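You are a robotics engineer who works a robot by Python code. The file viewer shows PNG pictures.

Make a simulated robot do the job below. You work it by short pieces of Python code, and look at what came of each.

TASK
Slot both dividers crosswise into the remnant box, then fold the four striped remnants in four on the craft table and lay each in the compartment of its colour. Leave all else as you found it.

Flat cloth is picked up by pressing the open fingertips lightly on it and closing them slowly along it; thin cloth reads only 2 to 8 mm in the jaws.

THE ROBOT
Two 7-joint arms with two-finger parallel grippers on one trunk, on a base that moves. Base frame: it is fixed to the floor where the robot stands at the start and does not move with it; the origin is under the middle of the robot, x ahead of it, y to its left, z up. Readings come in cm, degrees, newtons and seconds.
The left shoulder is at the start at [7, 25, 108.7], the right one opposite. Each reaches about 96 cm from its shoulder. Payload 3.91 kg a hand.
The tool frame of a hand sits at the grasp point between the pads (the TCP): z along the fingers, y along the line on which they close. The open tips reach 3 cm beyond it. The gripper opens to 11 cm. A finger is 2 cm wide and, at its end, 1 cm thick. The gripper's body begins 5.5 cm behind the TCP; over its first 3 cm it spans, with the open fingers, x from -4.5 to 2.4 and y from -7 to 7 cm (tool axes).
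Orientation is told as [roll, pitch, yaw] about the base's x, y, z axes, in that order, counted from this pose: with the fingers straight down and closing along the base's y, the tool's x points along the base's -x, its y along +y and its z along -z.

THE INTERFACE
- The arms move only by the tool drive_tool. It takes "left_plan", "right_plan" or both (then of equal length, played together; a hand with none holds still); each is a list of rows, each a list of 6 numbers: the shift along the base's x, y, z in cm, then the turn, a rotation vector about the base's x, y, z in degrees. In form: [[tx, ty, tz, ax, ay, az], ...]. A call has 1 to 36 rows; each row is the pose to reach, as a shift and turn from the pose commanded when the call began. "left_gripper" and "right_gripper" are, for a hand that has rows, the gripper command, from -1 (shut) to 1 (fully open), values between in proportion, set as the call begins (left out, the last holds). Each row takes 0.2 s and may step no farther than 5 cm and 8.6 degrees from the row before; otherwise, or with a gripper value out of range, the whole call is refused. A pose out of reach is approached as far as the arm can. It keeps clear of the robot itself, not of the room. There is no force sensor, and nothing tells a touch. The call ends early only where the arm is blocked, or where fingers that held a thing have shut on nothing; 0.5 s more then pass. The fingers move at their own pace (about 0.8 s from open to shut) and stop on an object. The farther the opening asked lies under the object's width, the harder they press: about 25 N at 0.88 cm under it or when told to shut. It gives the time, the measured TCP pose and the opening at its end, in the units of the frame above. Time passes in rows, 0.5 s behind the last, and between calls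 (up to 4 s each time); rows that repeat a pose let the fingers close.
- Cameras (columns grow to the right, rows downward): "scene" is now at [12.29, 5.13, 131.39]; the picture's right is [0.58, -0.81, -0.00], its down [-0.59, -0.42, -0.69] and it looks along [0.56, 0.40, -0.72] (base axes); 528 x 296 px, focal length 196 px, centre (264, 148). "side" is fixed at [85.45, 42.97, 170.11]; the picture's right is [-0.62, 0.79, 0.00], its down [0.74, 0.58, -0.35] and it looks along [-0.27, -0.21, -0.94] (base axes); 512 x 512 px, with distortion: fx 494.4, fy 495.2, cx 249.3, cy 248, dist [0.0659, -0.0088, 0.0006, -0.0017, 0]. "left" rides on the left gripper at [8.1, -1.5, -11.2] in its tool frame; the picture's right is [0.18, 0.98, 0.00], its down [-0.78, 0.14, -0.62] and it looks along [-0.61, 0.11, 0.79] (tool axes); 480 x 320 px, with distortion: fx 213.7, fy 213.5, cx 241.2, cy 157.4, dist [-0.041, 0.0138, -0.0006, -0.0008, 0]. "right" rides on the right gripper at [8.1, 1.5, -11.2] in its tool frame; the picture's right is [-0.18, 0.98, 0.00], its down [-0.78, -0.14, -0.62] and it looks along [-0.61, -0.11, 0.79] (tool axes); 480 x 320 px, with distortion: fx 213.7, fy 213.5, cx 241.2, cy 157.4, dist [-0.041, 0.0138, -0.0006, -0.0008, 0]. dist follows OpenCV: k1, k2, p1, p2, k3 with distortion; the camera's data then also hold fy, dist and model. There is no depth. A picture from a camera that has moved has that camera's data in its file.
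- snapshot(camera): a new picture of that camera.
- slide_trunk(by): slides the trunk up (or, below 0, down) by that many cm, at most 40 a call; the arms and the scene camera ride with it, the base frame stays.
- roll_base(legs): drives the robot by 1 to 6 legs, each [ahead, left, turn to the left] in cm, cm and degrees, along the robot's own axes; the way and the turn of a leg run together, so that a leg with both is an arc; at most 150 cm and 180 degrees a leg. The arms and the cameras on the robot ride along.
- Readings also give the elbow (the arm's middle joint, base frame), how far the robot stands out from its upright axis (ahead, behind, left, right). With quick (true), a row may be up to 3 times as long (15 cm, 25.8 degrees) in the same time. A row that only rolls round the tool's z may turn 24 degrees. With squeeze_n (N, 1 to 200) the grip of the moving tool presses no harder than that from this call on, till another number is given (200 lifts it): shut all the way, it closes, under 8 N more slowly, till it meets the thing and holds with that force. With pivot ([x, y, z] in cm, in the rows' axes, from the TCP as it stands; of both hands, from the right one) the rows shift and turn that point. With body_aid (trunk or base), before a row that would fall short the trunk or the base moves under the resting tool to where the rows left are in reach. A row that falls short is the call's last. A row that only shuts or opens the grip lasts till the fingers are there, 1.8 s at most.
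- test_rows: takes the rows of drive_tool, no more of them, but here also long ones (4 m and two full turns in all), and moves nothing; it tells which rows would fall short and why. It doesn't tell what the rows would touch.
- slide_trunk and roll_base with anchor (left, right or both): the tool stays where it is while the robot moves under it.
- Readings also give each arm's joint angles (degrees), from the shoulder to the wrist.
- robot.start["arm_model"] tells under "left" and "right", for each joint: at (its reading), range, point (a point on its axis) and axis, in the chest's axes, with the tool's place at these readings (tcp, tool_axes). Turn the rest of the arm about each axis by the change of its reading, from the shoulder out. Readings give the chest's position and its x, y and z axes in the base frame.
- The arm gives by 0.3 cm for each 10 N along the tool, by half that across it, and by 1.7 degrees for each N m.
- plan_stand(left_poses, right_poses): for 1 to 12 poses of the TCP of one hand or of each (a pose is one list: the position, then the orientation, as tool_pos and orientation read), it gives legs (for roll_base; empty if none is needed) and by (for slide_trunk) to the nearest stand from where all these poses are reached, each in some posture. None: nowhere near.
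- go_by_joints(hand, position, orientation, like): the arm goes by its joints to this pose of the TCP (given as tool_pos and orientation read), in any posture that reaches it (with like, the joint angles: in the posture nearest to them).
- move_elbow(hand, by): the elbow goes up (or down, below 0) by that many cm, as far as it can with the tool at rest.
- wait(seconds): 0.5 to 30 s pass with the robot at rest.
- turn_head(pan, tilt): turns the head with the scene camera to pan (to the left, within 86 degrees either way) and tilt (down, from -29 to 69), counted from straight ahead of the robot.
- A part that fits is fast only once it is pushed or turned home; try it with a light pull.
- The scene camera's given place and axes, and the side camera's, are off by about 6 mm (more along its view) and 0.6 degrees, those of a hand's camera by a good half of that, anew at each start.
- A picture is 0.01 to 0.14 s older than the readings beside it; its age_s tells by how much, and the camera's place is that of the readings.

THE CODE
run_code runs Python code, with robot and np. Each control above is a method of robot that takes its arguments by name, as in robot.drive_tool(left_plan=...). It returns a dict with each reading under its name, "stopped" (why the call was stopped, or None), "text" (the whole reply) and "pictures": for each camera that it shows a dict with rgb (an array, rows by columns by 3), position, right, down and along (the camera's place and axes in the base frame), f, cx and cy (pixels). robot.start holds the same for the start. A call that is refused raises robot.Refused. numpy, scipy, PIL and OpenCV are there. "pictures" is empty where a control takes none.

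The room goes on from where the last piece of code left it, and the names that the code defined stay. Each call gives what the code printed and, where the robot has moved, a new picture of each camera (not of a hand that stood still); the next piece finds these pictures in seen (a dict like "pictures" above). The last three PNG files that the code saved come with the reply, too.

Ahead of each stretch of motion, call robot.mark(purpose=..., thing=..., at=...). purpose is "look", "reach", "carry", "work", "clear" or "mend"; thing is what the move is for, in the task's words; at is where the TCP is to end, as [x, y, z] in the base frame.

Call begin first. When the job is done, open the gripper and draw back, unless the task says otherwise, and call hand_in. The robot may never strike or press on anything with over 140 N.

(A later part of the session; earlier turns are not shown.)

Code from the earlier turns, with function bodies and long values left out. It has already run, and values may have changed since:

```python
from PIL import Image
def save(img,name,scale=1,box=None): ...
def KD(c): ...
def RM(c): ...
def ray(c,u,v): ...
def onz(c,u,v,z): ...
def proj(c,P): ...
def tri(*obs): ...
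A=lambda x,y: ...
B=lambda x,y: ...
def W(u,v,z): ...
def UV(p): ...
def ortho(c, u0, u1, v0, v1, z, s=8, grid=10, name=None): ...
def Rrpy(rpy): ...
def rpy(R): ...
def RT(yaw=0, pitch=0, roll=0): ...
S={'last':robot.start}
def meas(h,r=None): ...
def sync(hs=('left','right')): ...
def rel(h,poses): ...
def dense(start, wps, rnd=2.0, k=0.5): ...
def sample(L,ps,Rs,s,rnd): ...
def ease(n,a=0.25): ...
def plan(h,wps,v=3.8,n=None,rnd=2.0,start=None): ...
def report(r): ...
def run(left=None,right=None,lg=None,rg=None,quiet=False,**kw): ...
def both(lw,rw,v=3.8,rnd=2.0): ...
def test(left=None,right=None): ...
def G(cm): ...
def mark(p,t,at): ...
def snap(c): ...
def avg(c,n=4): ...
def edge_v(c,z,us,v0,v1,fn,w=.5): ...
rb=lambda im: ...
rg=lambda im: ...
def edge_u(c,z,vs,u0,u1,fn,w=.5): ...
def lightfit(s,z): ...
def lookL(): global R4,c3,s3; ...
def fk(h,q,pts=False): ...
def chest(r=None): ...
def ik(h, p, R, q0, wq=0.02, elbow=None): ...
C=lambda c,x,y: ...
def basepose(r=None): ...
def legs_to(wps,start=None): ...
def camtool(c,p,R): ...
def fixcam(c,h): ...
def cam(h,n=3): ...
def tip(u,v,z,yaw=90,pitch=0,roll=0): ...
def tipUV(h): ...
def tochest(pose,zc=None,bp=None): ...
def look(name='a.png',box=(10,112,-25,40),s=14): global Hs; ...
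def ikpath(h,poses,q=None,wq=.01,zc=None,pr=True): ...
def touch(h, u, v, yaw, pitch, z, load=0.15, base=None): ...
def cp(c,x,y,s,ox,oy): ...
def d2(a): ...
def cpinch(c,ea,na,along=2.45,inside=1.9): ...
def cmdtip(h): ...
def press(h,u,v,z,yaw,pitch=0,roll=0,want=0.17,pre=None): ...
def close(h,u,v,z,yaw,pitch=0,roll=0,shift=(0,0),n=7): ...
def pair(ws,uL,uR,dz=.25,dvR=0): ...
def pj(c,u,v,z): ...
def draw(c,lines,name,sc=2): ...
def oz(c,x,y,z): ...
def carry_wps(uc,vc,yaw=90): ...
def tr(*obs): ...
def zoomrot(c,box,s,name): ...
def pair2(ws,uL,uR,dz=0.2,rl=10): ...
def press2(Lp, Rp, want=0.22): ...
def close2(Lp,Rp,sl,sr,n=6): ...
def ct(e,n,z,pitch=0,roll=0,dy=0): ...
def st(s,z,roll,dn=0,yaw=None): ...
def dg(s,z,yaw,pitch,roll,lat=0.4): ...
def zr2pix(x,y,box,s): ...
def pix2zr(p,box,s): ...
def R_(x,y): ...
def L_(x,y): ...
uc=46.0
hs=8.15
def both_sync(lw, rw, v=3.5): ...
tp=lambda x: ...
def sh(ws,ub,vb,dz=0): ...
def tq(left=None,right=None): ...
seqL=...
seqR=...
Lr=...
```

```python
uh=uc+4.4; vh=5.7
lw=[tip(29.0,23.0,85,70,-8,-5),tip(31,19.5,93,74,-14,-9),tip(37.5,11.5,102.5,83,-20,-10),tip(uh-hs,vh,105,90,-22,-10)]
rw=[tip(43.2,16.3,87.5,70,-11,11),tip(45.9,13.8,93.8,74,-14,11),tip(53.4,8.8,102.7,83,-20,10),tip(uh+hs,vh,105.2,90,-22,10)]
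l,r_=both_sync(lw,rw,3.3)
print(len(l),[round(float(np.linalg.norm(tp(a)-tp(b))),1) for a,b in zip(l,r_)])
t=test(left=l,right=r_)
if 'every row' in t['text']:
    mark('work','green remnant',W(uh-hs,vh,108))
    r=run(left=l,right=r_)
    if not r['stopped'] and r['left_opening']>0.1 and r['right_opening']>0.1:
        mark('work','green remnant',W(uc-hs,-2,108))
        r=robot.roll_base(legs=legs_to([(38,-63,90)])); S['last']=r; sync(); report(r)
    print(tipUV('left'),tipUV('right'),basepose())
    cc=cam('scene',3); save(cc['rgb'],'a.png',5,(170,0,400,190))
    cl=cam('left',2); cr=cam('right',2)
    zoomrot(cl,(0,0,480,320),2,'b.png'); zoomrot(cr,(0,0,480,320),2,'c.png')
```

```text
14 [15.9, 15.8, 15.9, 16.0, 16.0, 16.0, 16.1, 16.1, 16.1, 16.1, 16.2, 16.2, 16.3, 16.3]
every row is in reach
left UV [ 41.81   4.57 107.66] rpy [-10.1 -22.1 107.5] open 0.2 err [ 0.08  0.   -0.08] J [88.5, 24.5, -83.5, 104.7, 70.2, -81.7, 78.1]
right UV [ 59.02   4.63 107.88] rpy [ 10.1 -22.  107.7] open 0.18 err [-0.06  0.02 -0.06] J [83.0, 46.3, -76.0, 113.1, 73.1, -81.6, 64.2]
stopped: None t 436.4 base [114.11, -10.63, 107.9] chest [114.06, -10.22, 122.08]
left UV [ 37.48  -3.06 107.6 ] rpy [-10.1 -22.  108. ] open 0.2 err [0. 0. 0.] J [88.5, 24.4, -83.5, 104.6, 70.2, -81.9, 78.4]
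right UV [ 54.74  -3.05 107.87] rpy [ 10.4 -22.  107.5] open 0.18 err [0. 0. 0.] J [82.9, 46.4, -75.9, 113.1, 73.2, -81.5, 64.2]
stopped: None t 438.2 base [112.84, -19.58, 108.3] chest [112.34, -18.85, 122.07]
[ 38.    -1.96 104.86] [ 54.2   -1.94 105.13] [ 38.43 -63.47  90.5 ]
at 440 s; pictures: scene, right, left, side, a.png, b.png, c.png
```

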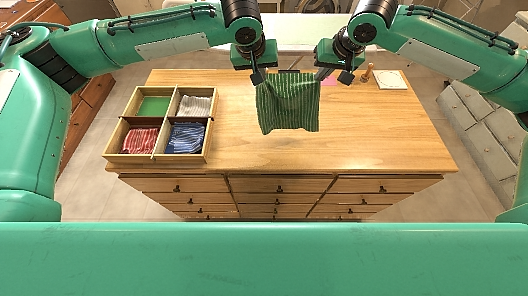

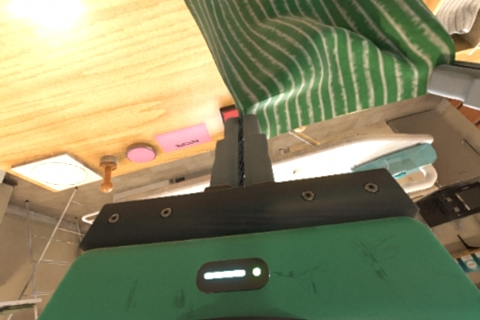

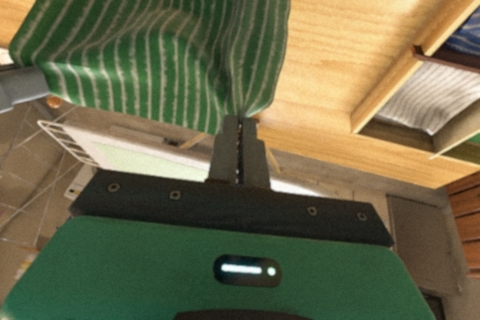

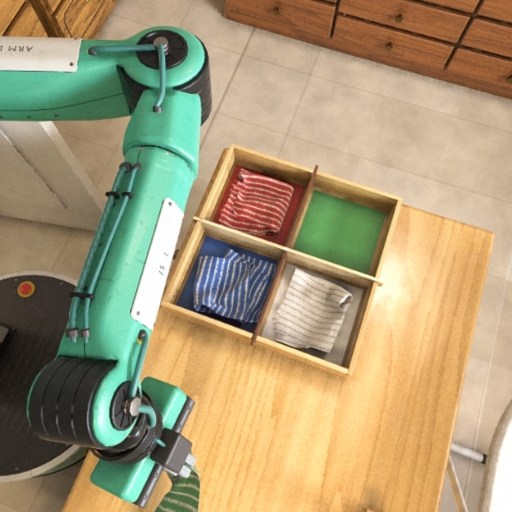

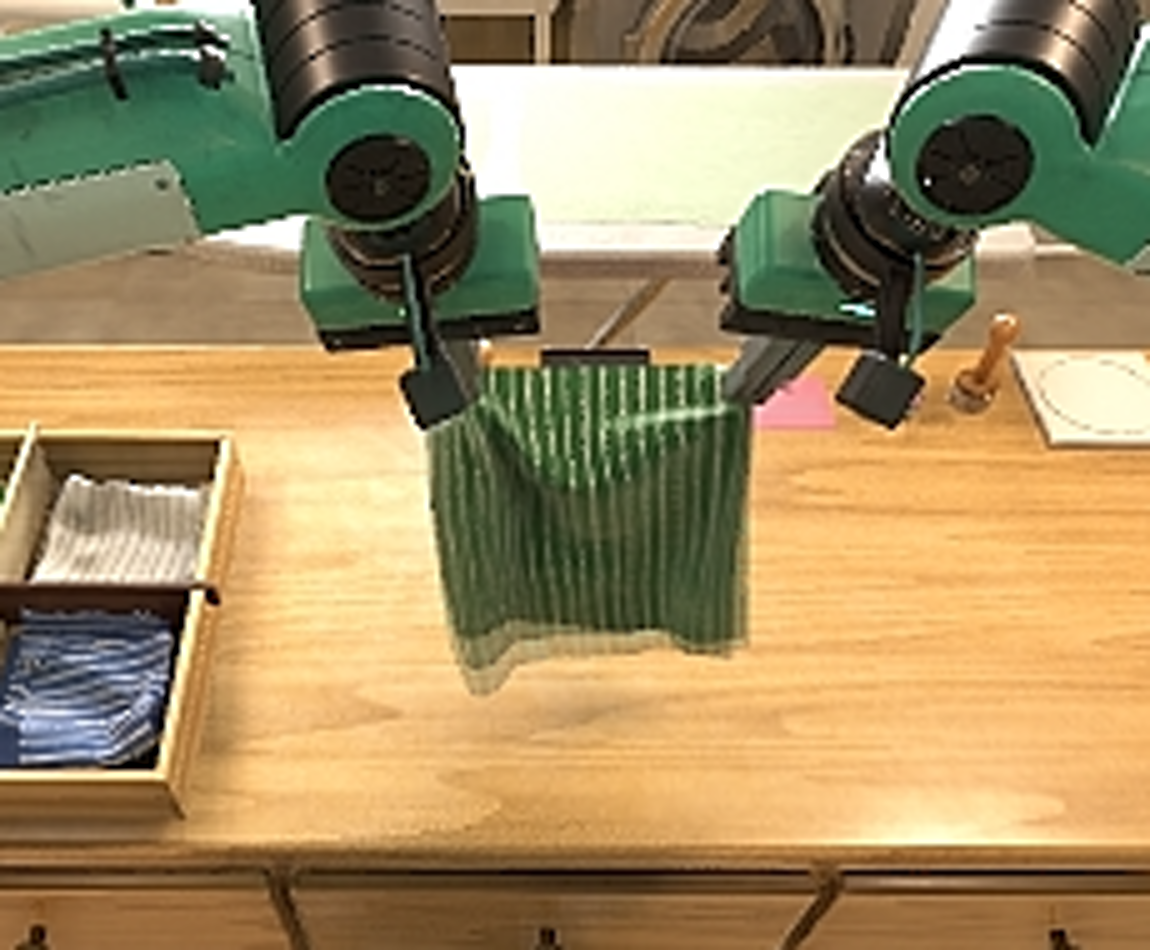

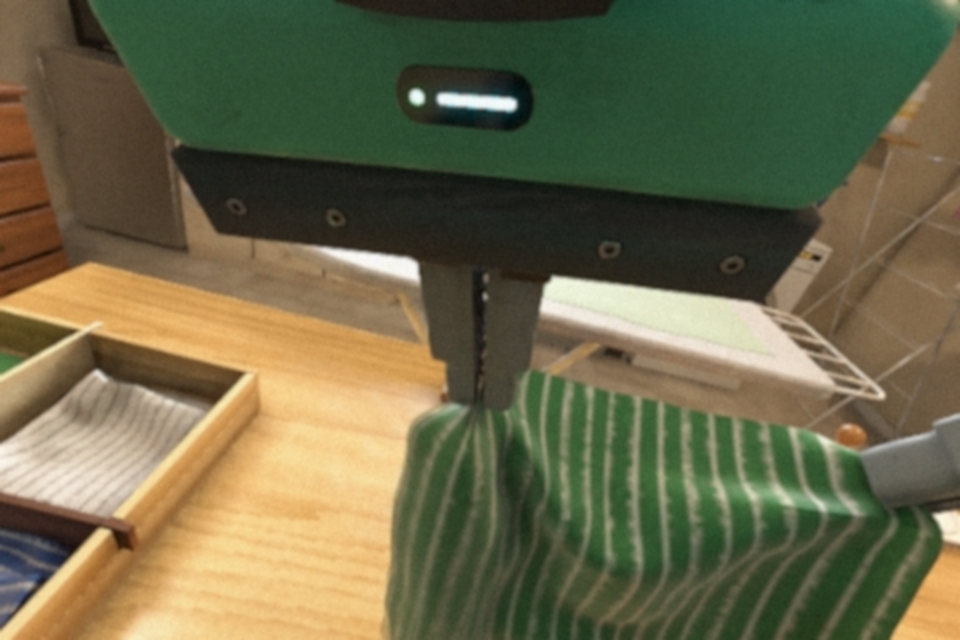

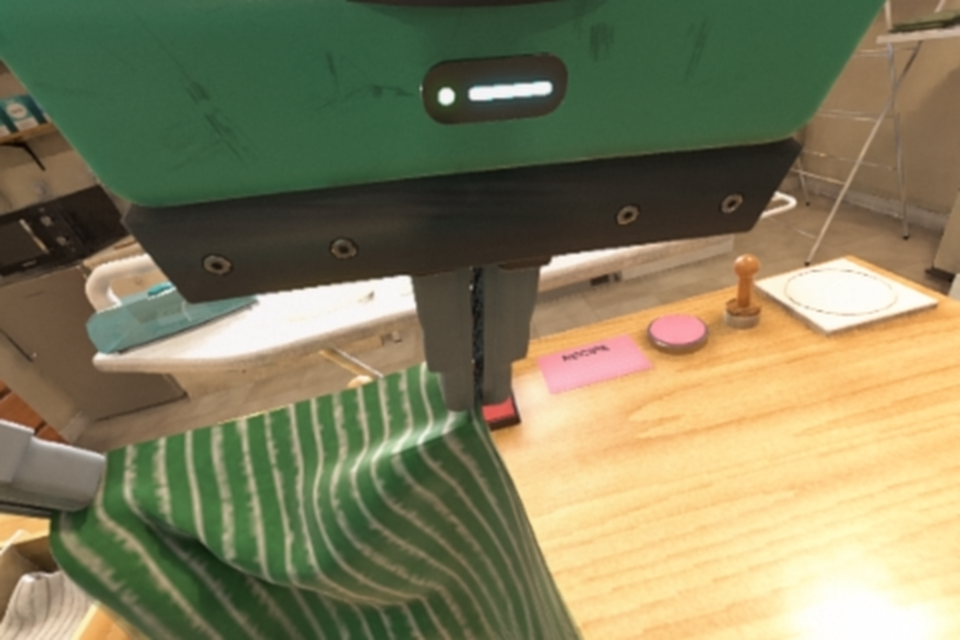

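```python
lay=[(-3,102.2,-22),(-7,96.5,-22),(-12.5,91,-22),(-18,88,-20),(-21.5,87,-18)]
ll,lr=pair2(lay,38.0,54.3)
l,r_=both_sync(ll,lr,2.4)
t=test(left=l,right=r_); print(len(l))
if 'every row' in t['text']:
    mark('work','green remnant',W(38,-22.4,89.8))
    r=run(left=l,right=r_)
    cc=cam('scene',4); cs=cam('side',2); cl=cam('left',3); cr=cam('right',3)
    a=ortho(cc,24,68,-26,10,80.2,14,5); b=ortho(cs,24,68,-26,10,80.2,14,5); c=ortho(cl,24,68,-26,10,80.2,14,5); d=ortho(cr,24,68,-26,10,80.2,14,5)
    Image.fromarray(np.vstack([np.hstack([a,b]),np.hstack([c,d])]).astype(np.uint8)).save('a.png')
```

```text
every row is in reach
14
left UV [ 37.45 -22.58  89.85] rpy [-10.  -18.2 107.9] open 0.2 err [ 0.02 -0.17  0.04] J [70.0, 25.1, -97.2, 127.9, 45.8, -83.8, 103.7]
right UV [ 54.81 -22.52  90.12] rpy [ 10.1 -18.1 107.6] open 0.18 err [ 0.02 -0.11  0.11] J [61.5, 54.9, -88.5, 138.4, 45.4, -76.1, 85.0]
stopped: None t 445.1 base [112.84, -19.57, 108.3] chest [112.42, -19.03, 122.08]
at 445 s; pictures: scene, right, left, side, a.png
```

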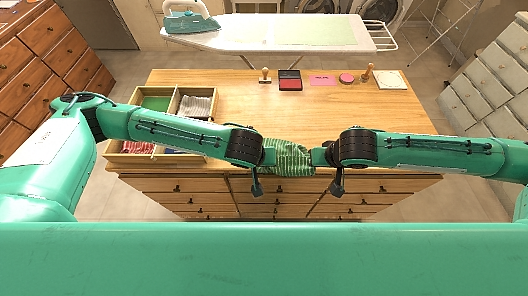

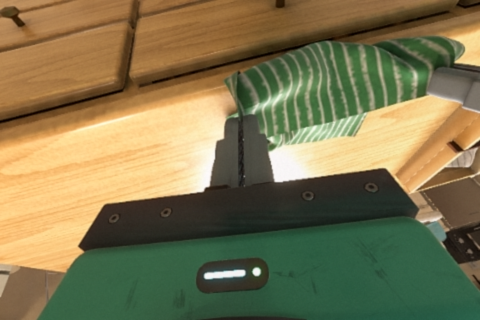

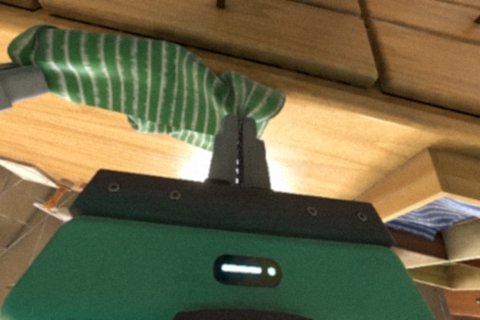

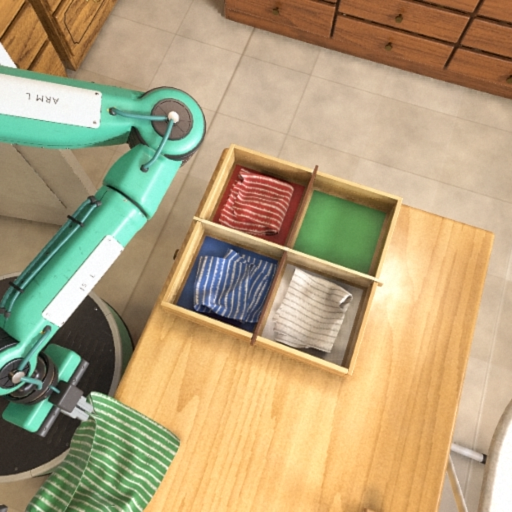

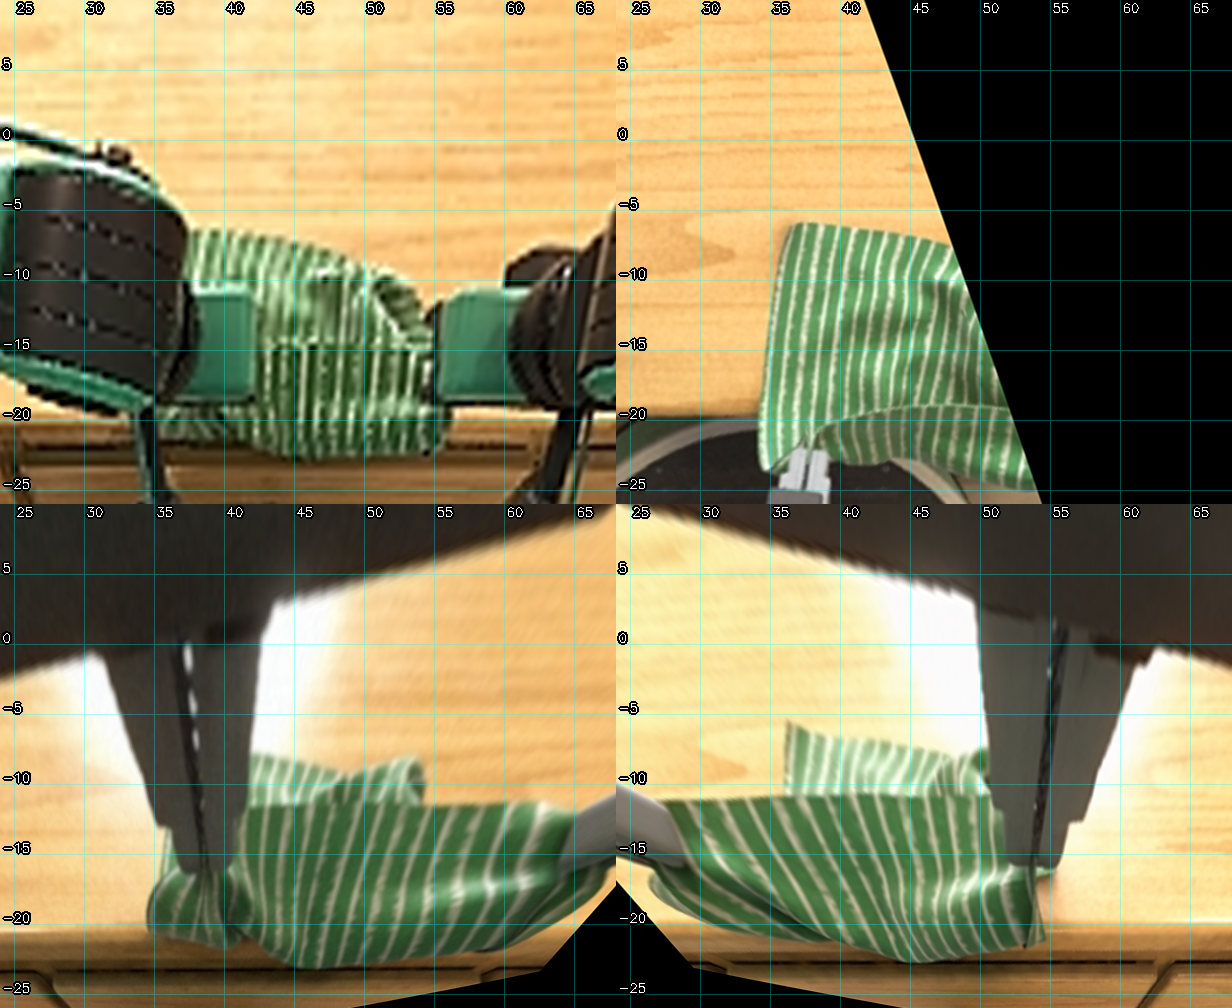

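```python
cc=cam('scene',8)
save(cc['rgb'],'a.png',14,(255,128,330,185))
zoomrot(cl,(90,80,240,160),7,'b.png')
zoomrot(cr,(200,60,380,170),6,'c.png')
```

```text
at 445 s; pictures: a.png, b.png, c.png
```

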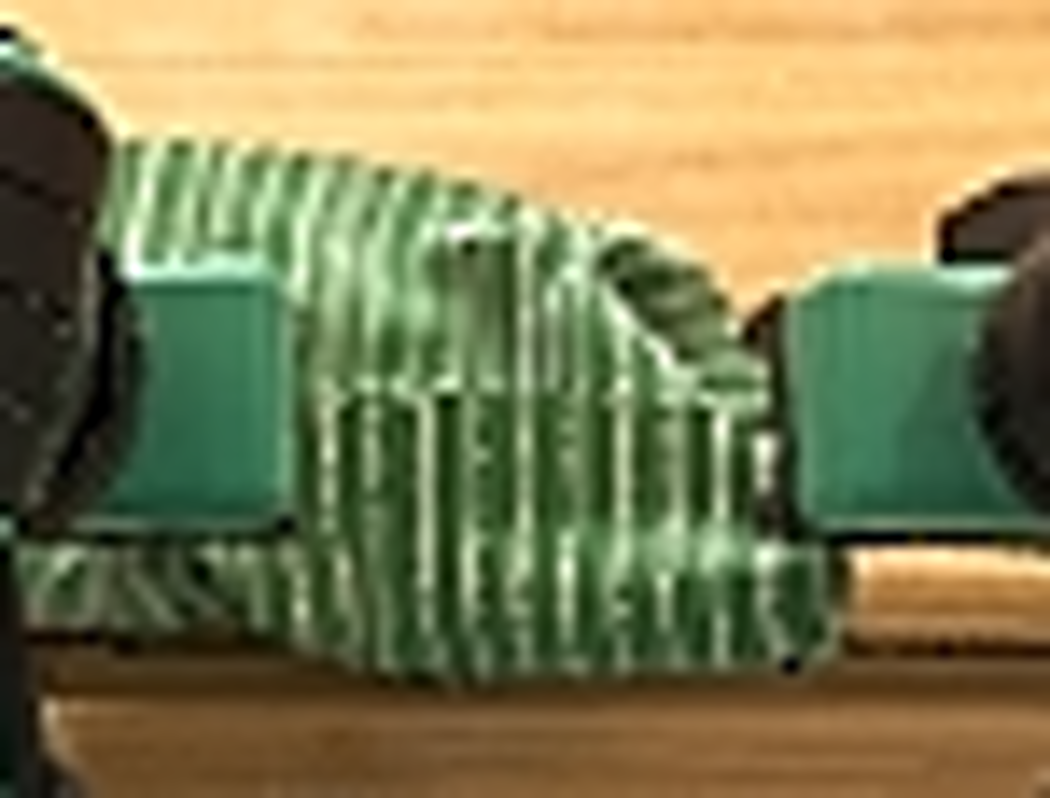

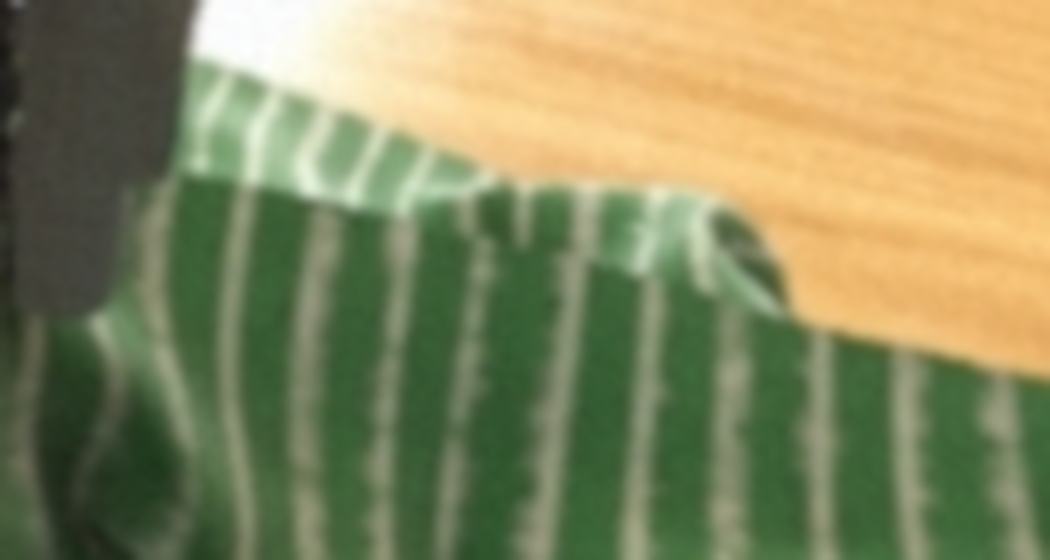

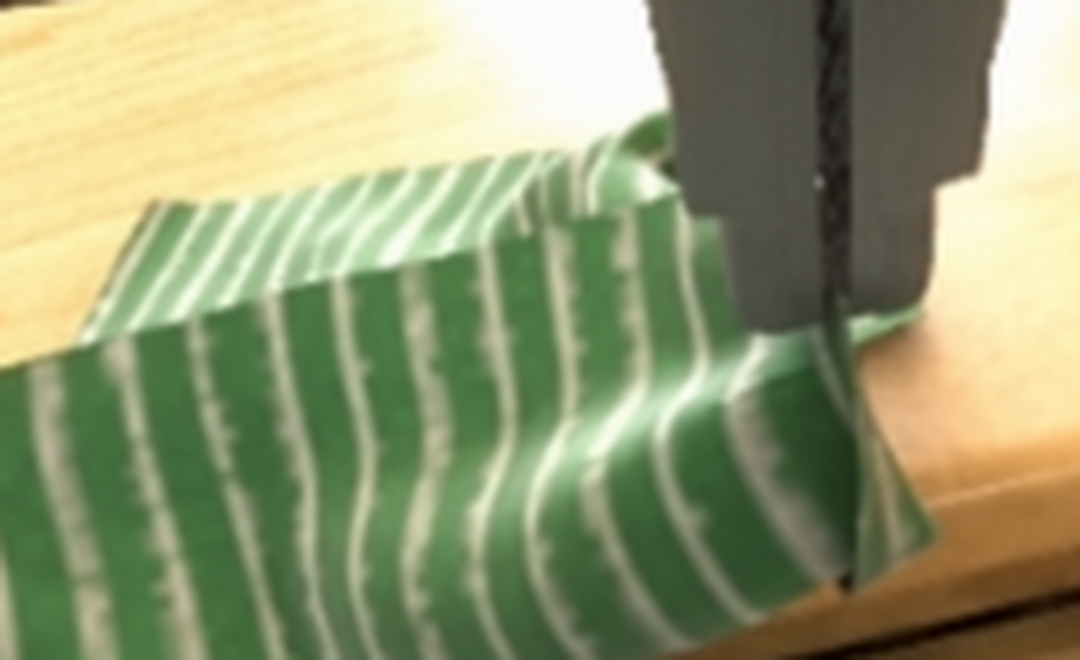

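```python
up=[(-14,95.5,-24),(-6,103.5,-30),(2,105,-34),(10,104.2,-35)]
ll,lr=pair2(up,38.0,54.3)
l,r_=both_sync(ll,lr,3.2)
lay=[(8,102,-35),(1,100,-35),(-4.5,96.5,-32),(-10,91.5,-27),(-15,88.3,-22),(-18,87.3,-18)]
l2,r2=pair2(lay,38.0,54.3)
t=test(left=l+l2,right=r_+r2); print(len(l))
if 'every row' in t['text']:
    mark('mend','green remnant',W(38,8.3,106.7))
    r=run(left=l,right=r_)
```

```text
every row is in reach
15
left UV [ 37.53   8.27 106.66] rpy [-10.2 -35.2 107.7] open 0.2 err [ 0.05 -0.01  0.04] J [86.6, 21.1, -85.1, 90.3, 57.3, -71.3, 69.5]
right UV [ 54.83   8.27 106.85] rpy [ 10.3 -35.  107.6] open 0.18 err [ 0.02 -0.03  0.03] J [80.4, 40.9, -76.3, 98.6, 60.2, -70.2, 56.0]
stopped: None t 448.6 base [112.84, -19.57, 108.3] chest [112.31, -18.84, 122.03]
at 449 s; pictures: scene, right, left, side
```

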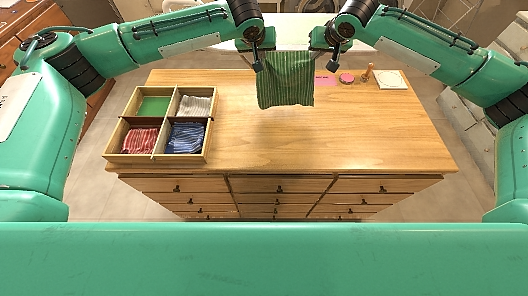

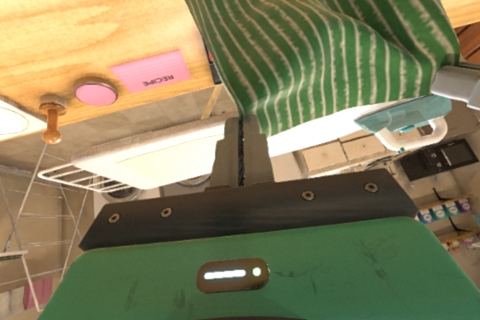

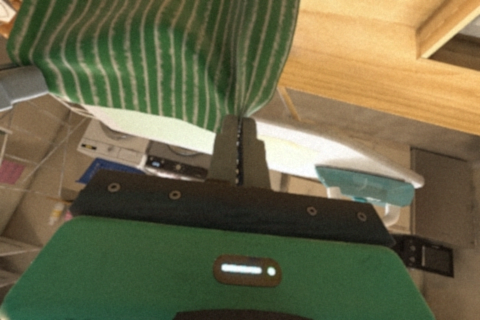

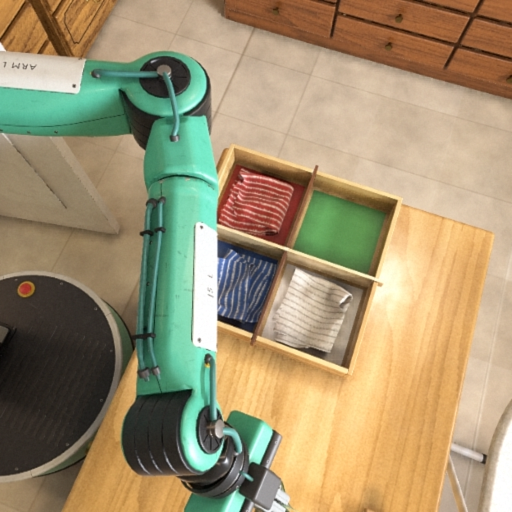

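```python
cc=cam('scene',4); cs=cam('side',2); cl=cam('left',2); cr=cam('right',2)
save(cc['rgb'],'a.png',9,(230,30,350,130))
save(cs['rgb'],'b.png',4,(150,380,380,512))
Image.fromarray(np.hstack([cl['rgb'][::-1,::-1],cr['rgb'][::-1,::-1]]).astype(np.uint8)).resize((1440,480)).save('c.png')
```

```text
at 450 s; pictures: a.png, b.png, c.png
```

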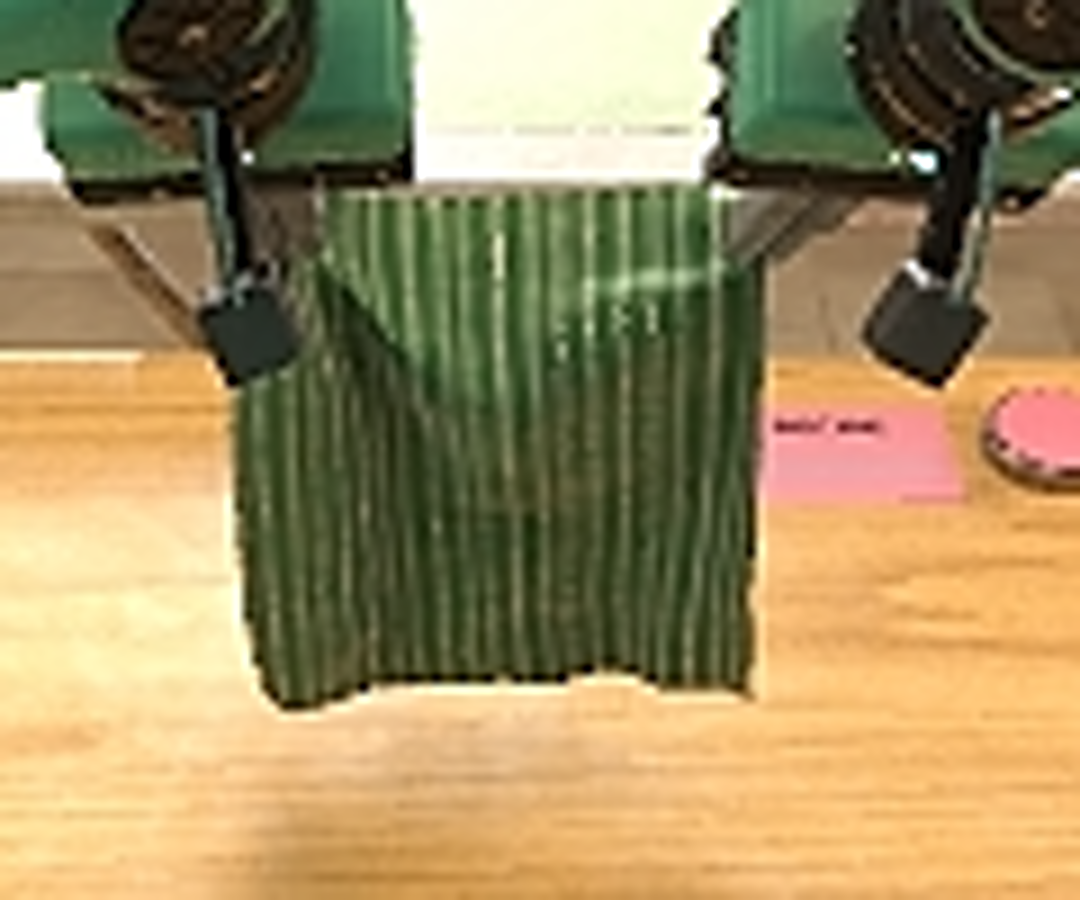

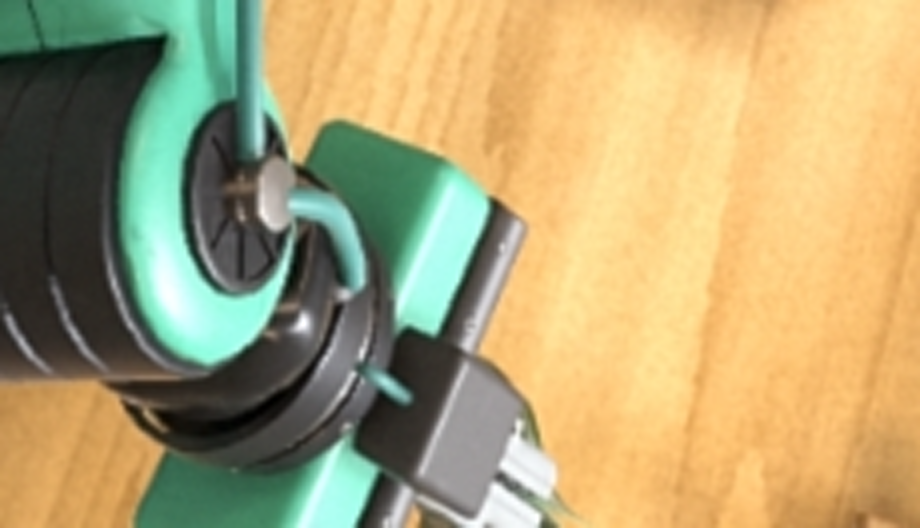

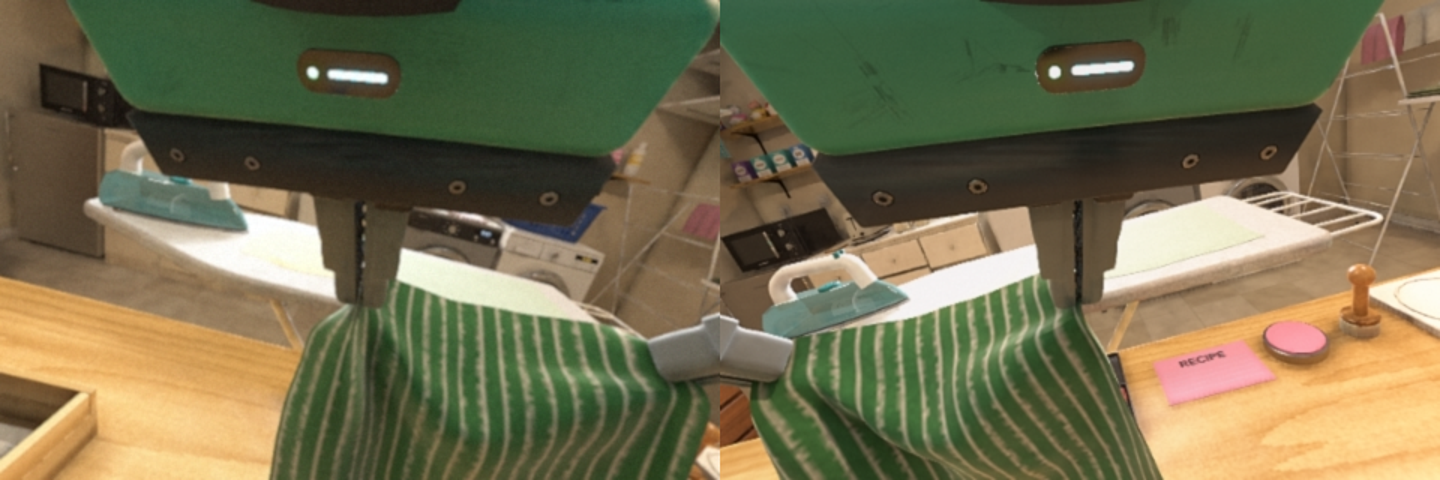

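```python
for nm,q in [('L',(290,712)),('mid',(500,683)),('R',(750,697))]:
    x,y=230+q[0]/9-.5,30+q[1]/9-.5
    print(nm,[tuple(oz(cc,x,y,z).round(1)) for z in (80.2,81.5,83,84.5)])
```

```text
L [(np.float64(37.0), np.float64(8.8), np.float64(80.2)), (np.float64(37.0), np.float64(7.6), np.float64(81.5)), (np.float64(37.1), np.float64(6.2), np.float64(83.0)), (np.float64(37.1), np.float64(4.8), np.float64(84.5))]
mid [(np.float64(47.2), np.float64(10.7), np.float64(80.2)), (np.float64(47.0), np.float64(9.5), np.float64(81.5)), (np.float64(46.8), np.float64(8.0), np.float64(83.0)), (np.float64(46.6), np.float64(6.6), np.float64(84.5))]
R [(np.float64(59.2), np.float64(9.8), np.float64(80.2)), (np.float64(58.8), np.float64(8.6), np.float64(81.5)), (np.float64(58.3), np.float64(7.2), np.float64(83.0)), (np.float64(57.8), np.float64(5.7), np.float64(84.5))]
at 450 s; pictures: none, as the robot has not moved
```

```python
lay=[(8,101.8,-35),(1,100.2,-35),(-4.5,97.2,-33),(-10,92.8,-30),(-15,89,-26),(-19,87.2,-22)]
ll,lr=pair2(lay,38.0,54.3)
l,r_=both_sync(ll,lr,2.4)
t=test(left=l,right=r_); print(len(l))
def quad(u0=24,u1=68,v0=-26,v1=10,z=80.2,s=14,name='a.png'):
    global cc,cs,cl,cr
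    cc=cam('scene',4); cs=cam('side',2); cl=cam('left',3); cr=cam('right',3)
    a,b,c,d=[ortho(x,u0,u1,v0,v1,z,s,5) for x in (cc,cs,cl,cr)]
    Image.fromarray(np.vstack([np.hstack([a,b]),np.hstack([c,d])]).astype(np.uint8)).save(name)
if 'every row' in t['text']:
    mark('work','green remnant',W(38,-20.1,89.9))
    r=run(left=l,right=r_)
    quad()
```

```text
every row is in reach
18
left UV [ 37.49 -20.27  90.  ] rpy [ -9.9 -21.9 107.6] open 0.2 err [ 0.06 -0.15  0.06] J [70.3, 25.4, -97.0, 126.3, 42.9, -83.2, 101.8]
right UV [ 54.82 -20.22  90.14] rpy [ 10.2 -22.  107.7] open 0.18 err [ 0.04 -0.1   0.  ] J [60.5, 54.7, -87.0, 136.6, 42.2, -75.0, 83.4]
stopped: None t 453.7 base [112.84, -19.57, 108.3] chest [112.41, -19.01, 122.0]
at 454 s; pictures: scene, right, left, side, a.png
```

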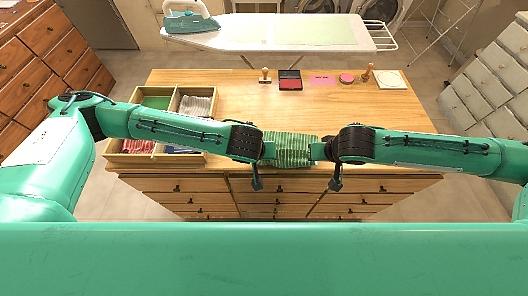

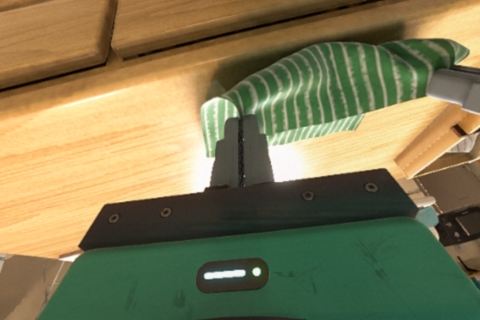

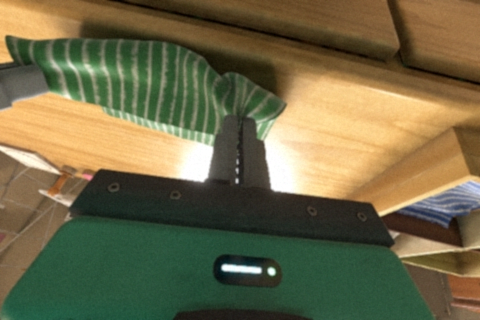

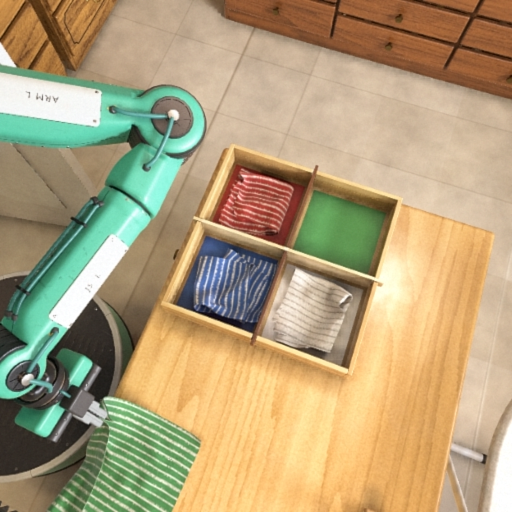

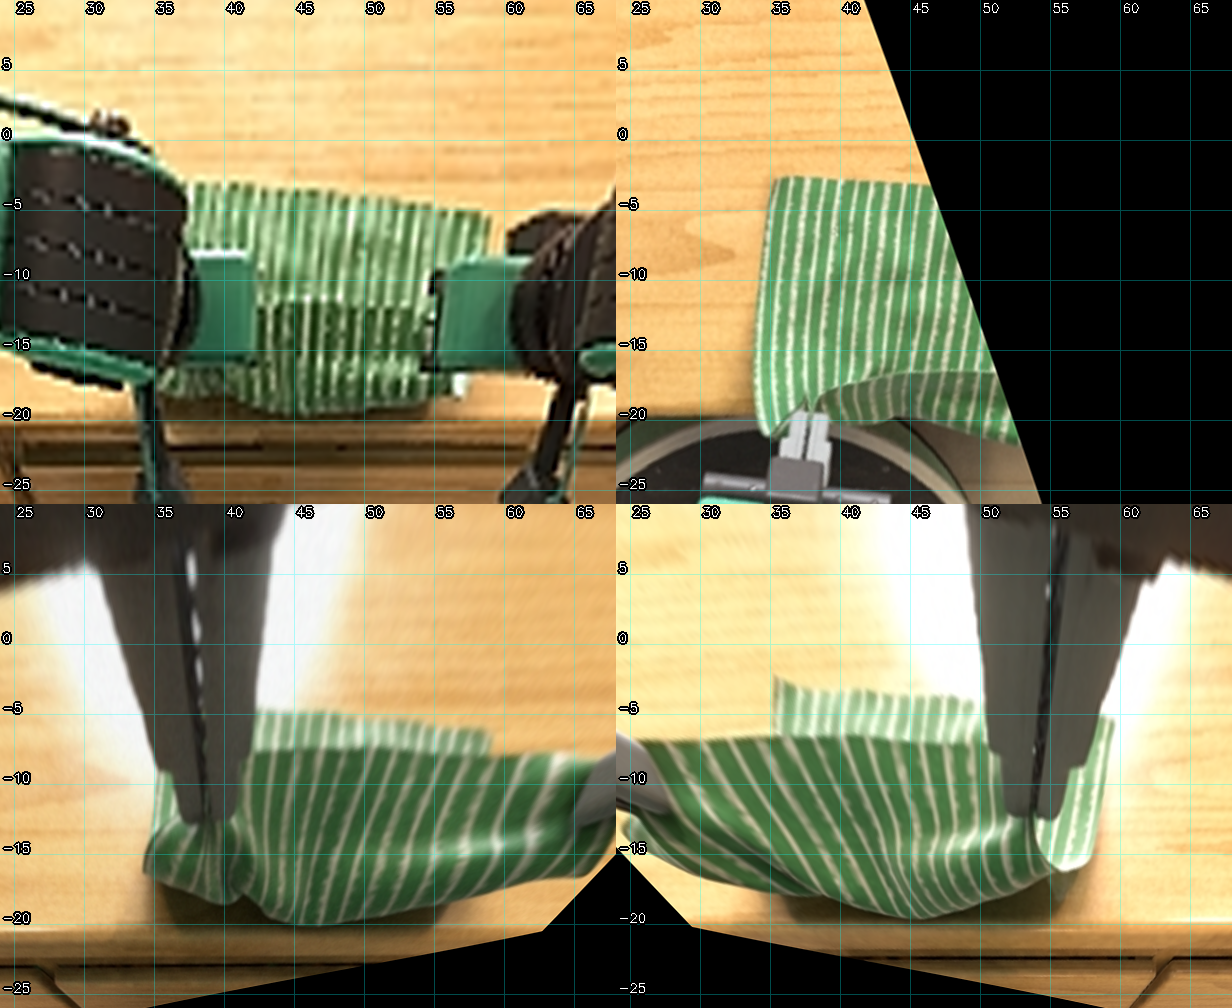

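```python
FL=np.array([35.5,-3.2]); FR=np.array([59.2,-5.7])
ang=np.degrees(np.arctan2(*(FR-FL)[::-1])); e_=(FR-FL)/np.linalg.norm(FR-FL); n_=np.array([e_[1],-e_[0]]); NL=FL
print(ang,np.linalg.norm(FR-FL),[( (tipUV(h)[:2]-FL)@e_, (tipUV(h)[:2]-FL)@n_) for h in('left','right')])
eL,eR=3.75,20.05
ws=[(12.5,89,-20,10),(7,87.6,-14,9),(3.2,84.2,-8,7)]
ll=[ct(eL,n,z,p,-ro) for n,z,p,ro in ws]; lr=[ct(eR,n,z+.2,p,ro) for n,z,p,ro in ws]
l,r_=both_sync(ll,lr,2.4)
t=test(left=l,right=r_); print(len(l))
if 'every row' in t['text']:
    mark('work','green remnant',ll[-1][0])
    r=run(left=l,right=r_)
    quad(28,66,-24,4,80.2,16)
    zoomrot(cl,(60,0,360,200),3.5,'b.png'); zoomrot(cr,(120,0,420,200),3.5,'c.png')
```

```text
-6.021590139043344 23.831491770344552 [(np.float64(4.169125536355137), np.float64(15.61859864022412)), (np.float64(20.360150713708524), np.float64(13.850888048318104))]
every row is in reach
8
left UV [38.46 -7.26 87.14] rpy [ -7.   -8.2 101.5] open 0.2 err [ 0.01 -0.11 -0.01] J [73.2, 21.1, -93.0, 97.4, 67.3, -73.9, 71.8]
right UV [55.42 -9.03 87.37] rpy [  7.1  -8.3 101.9] open 0.18 err [ 0.03 -0.09  0.02] J [65.2, 45.7, -83.8, 111.4, 63.7, -76.1, 72.1]
stopped: None t 455.7 base [112.84, -19.57, 108.3] chest [112.35, -18.9, 122.02]
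at 456 s; pictures: scene, right, left, side, a.png, b.png, c.png
```

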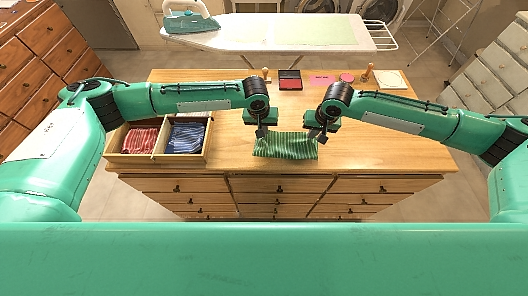

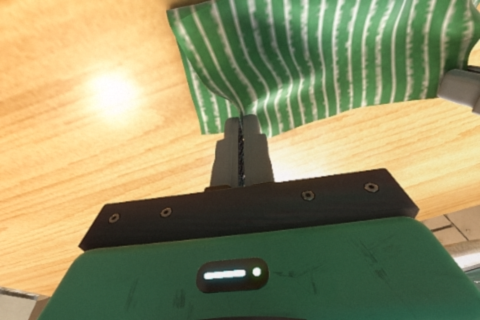

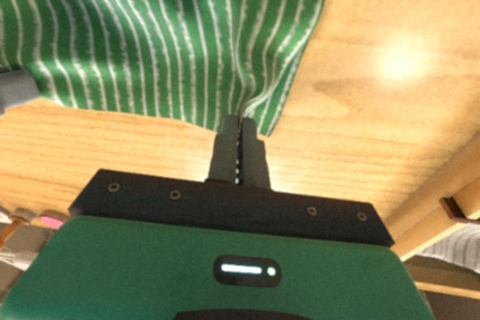

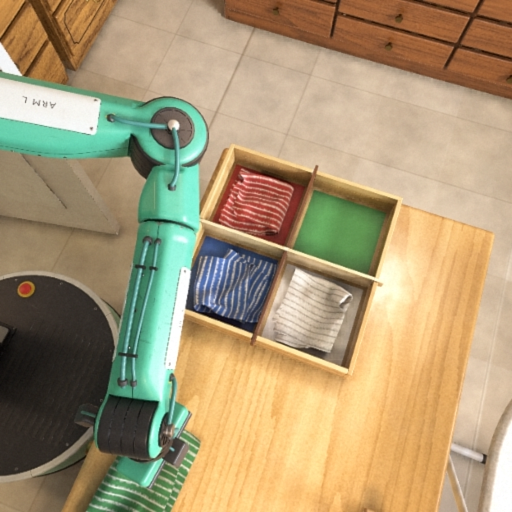

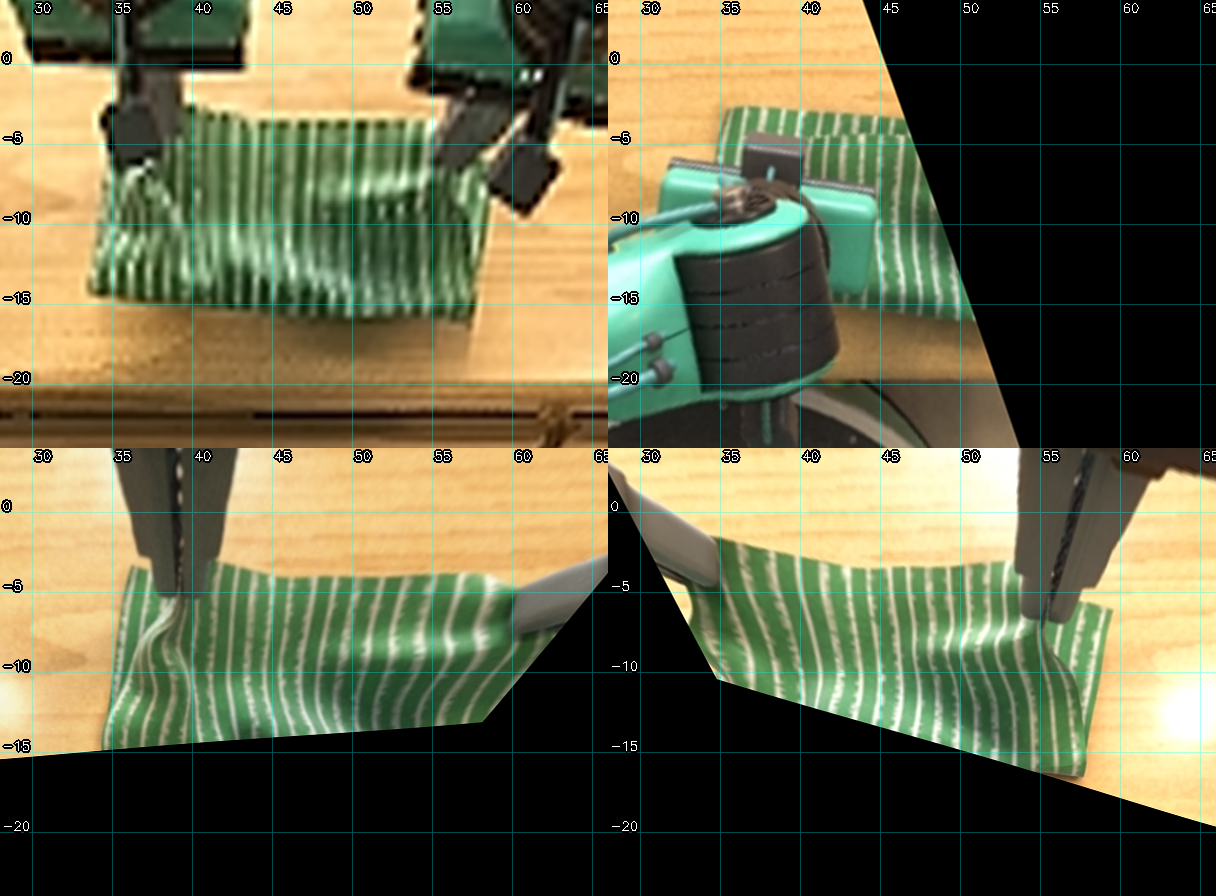

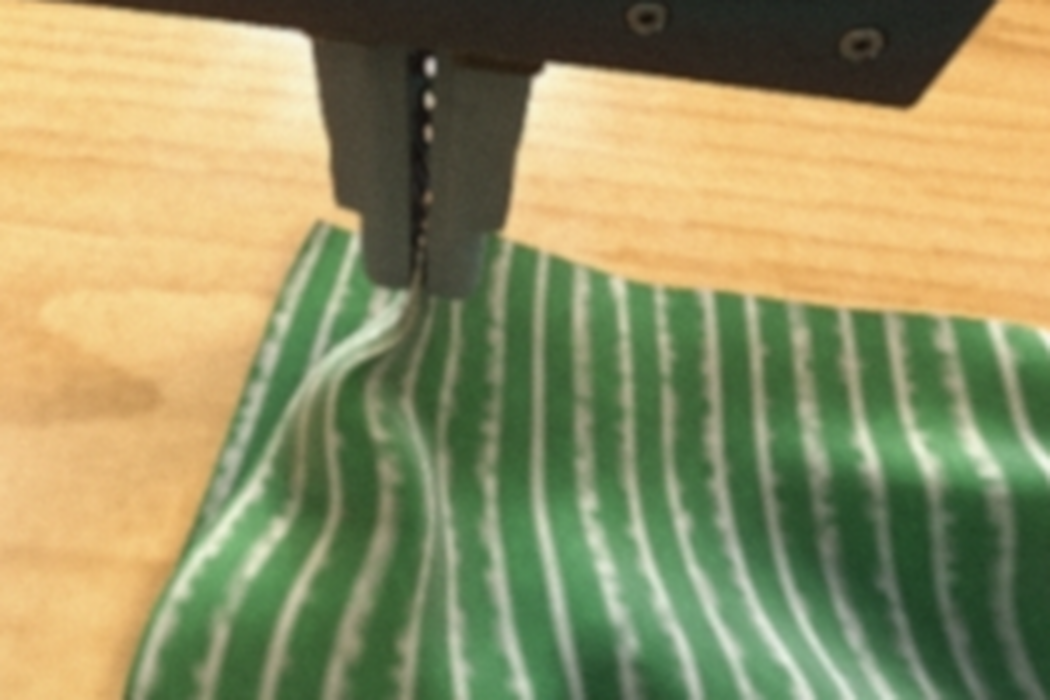

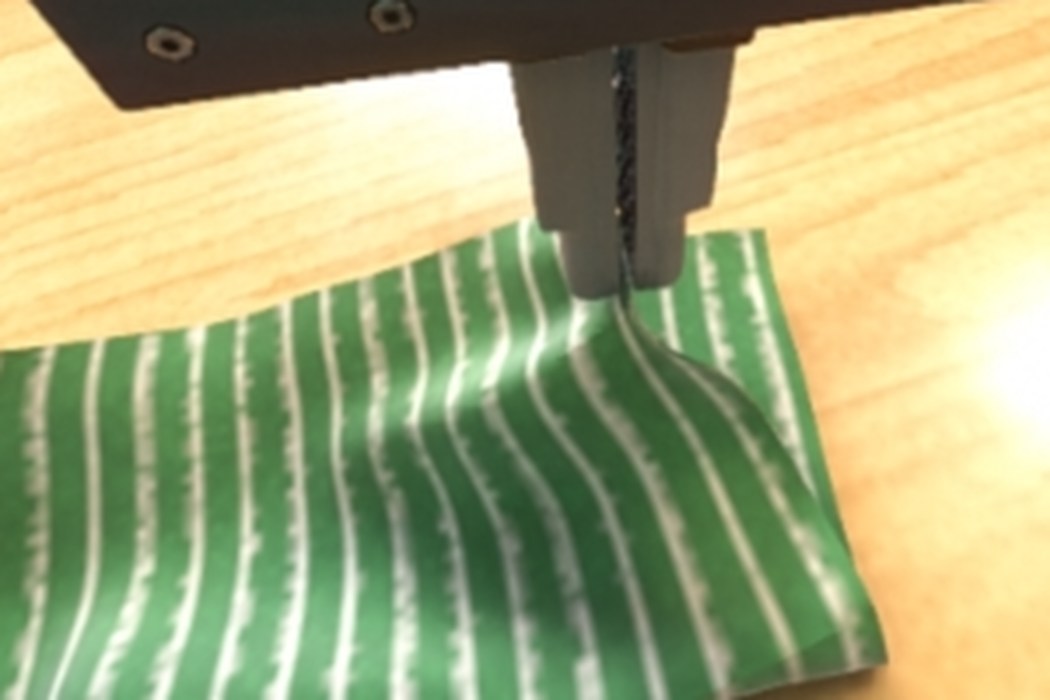

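```python
FL=np.array([35.9,-3.2]); FR=np.array([59.4,-5.9])
ang=np.degrees(np.arctan2(*(FR-FL)[::-1])); e_=(FR-FL)/np.linalg.norm(FR-FL); n_=np.array([e_[1],-e_[0]]); NL=FL
eL,eR=3.6,19.95
l,r_=both_sync([ct(eL,2.1,81.7,-5,-4)],[ct(eR,2.2,81.9,-5,4)],1.3)
l2=[ct(eL-1.7*f,2.1,81.7,-5,-4) for f in (.25,.6,1)]; r2=[ct(eR+1.7*f,2.2,81.9,-5,4) for f in (.25,.6,1)]
l3,r3=both_sync([ct(eL-1.7,2.1,85,-5,-4)],[ct(eR+1.7,2.2,85,-5,4)],1.3)
t=test(left=l+l2,right=r_+r2)
if 'every row' in t['text']:
    mark('work','green remnant',l[-1][0])
    r=run(left=l,right=r_,quiet=True)
    mark('clear','green remnant',ct(eL-1.7,2.1,87,-5,-4)[0])
    r=run(left=l2,right=r2,lg=G(3.8),rg=G(3.8),quiet=True)
    l3,r3=both_sync([ct(eL-1.9,2.1,84,-5,-4),ct(eL-1.5,3,87.5,-3,-4)],[ct(eR+1.9,2.2,84,-5,4),ct(eR+3,3,87.7,-3,6)],1.8)
    r=run(left=l3,right=r3)
    quad(28,66,-24,4,80.3,16)
```

```text
every row is in reach
left UV [37.43 -6.68 90.53] rpy [ -4.1  -3.2 101.1] open 3.81 err [ 0.05 -0.12  0.04] J [76.6, 20.6, -91.2, 95.4, 75.2, -80.3, 68.6]
right UV [58.68 -9.03 90.82] rpy [  6.2  -2.9 101.3] open 3.76 err [ 0.04 -0.03  0.14] J [68.2, 49.2, -81.4, 110.8, 73.5, -80.6, 67.6]
stopped: None t 459.3 base [112.84, -19.57, 108.3] chest [112.36, -18.9, 122.02]
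at 459 s; pictures: scene, right, left, side, a.png
```

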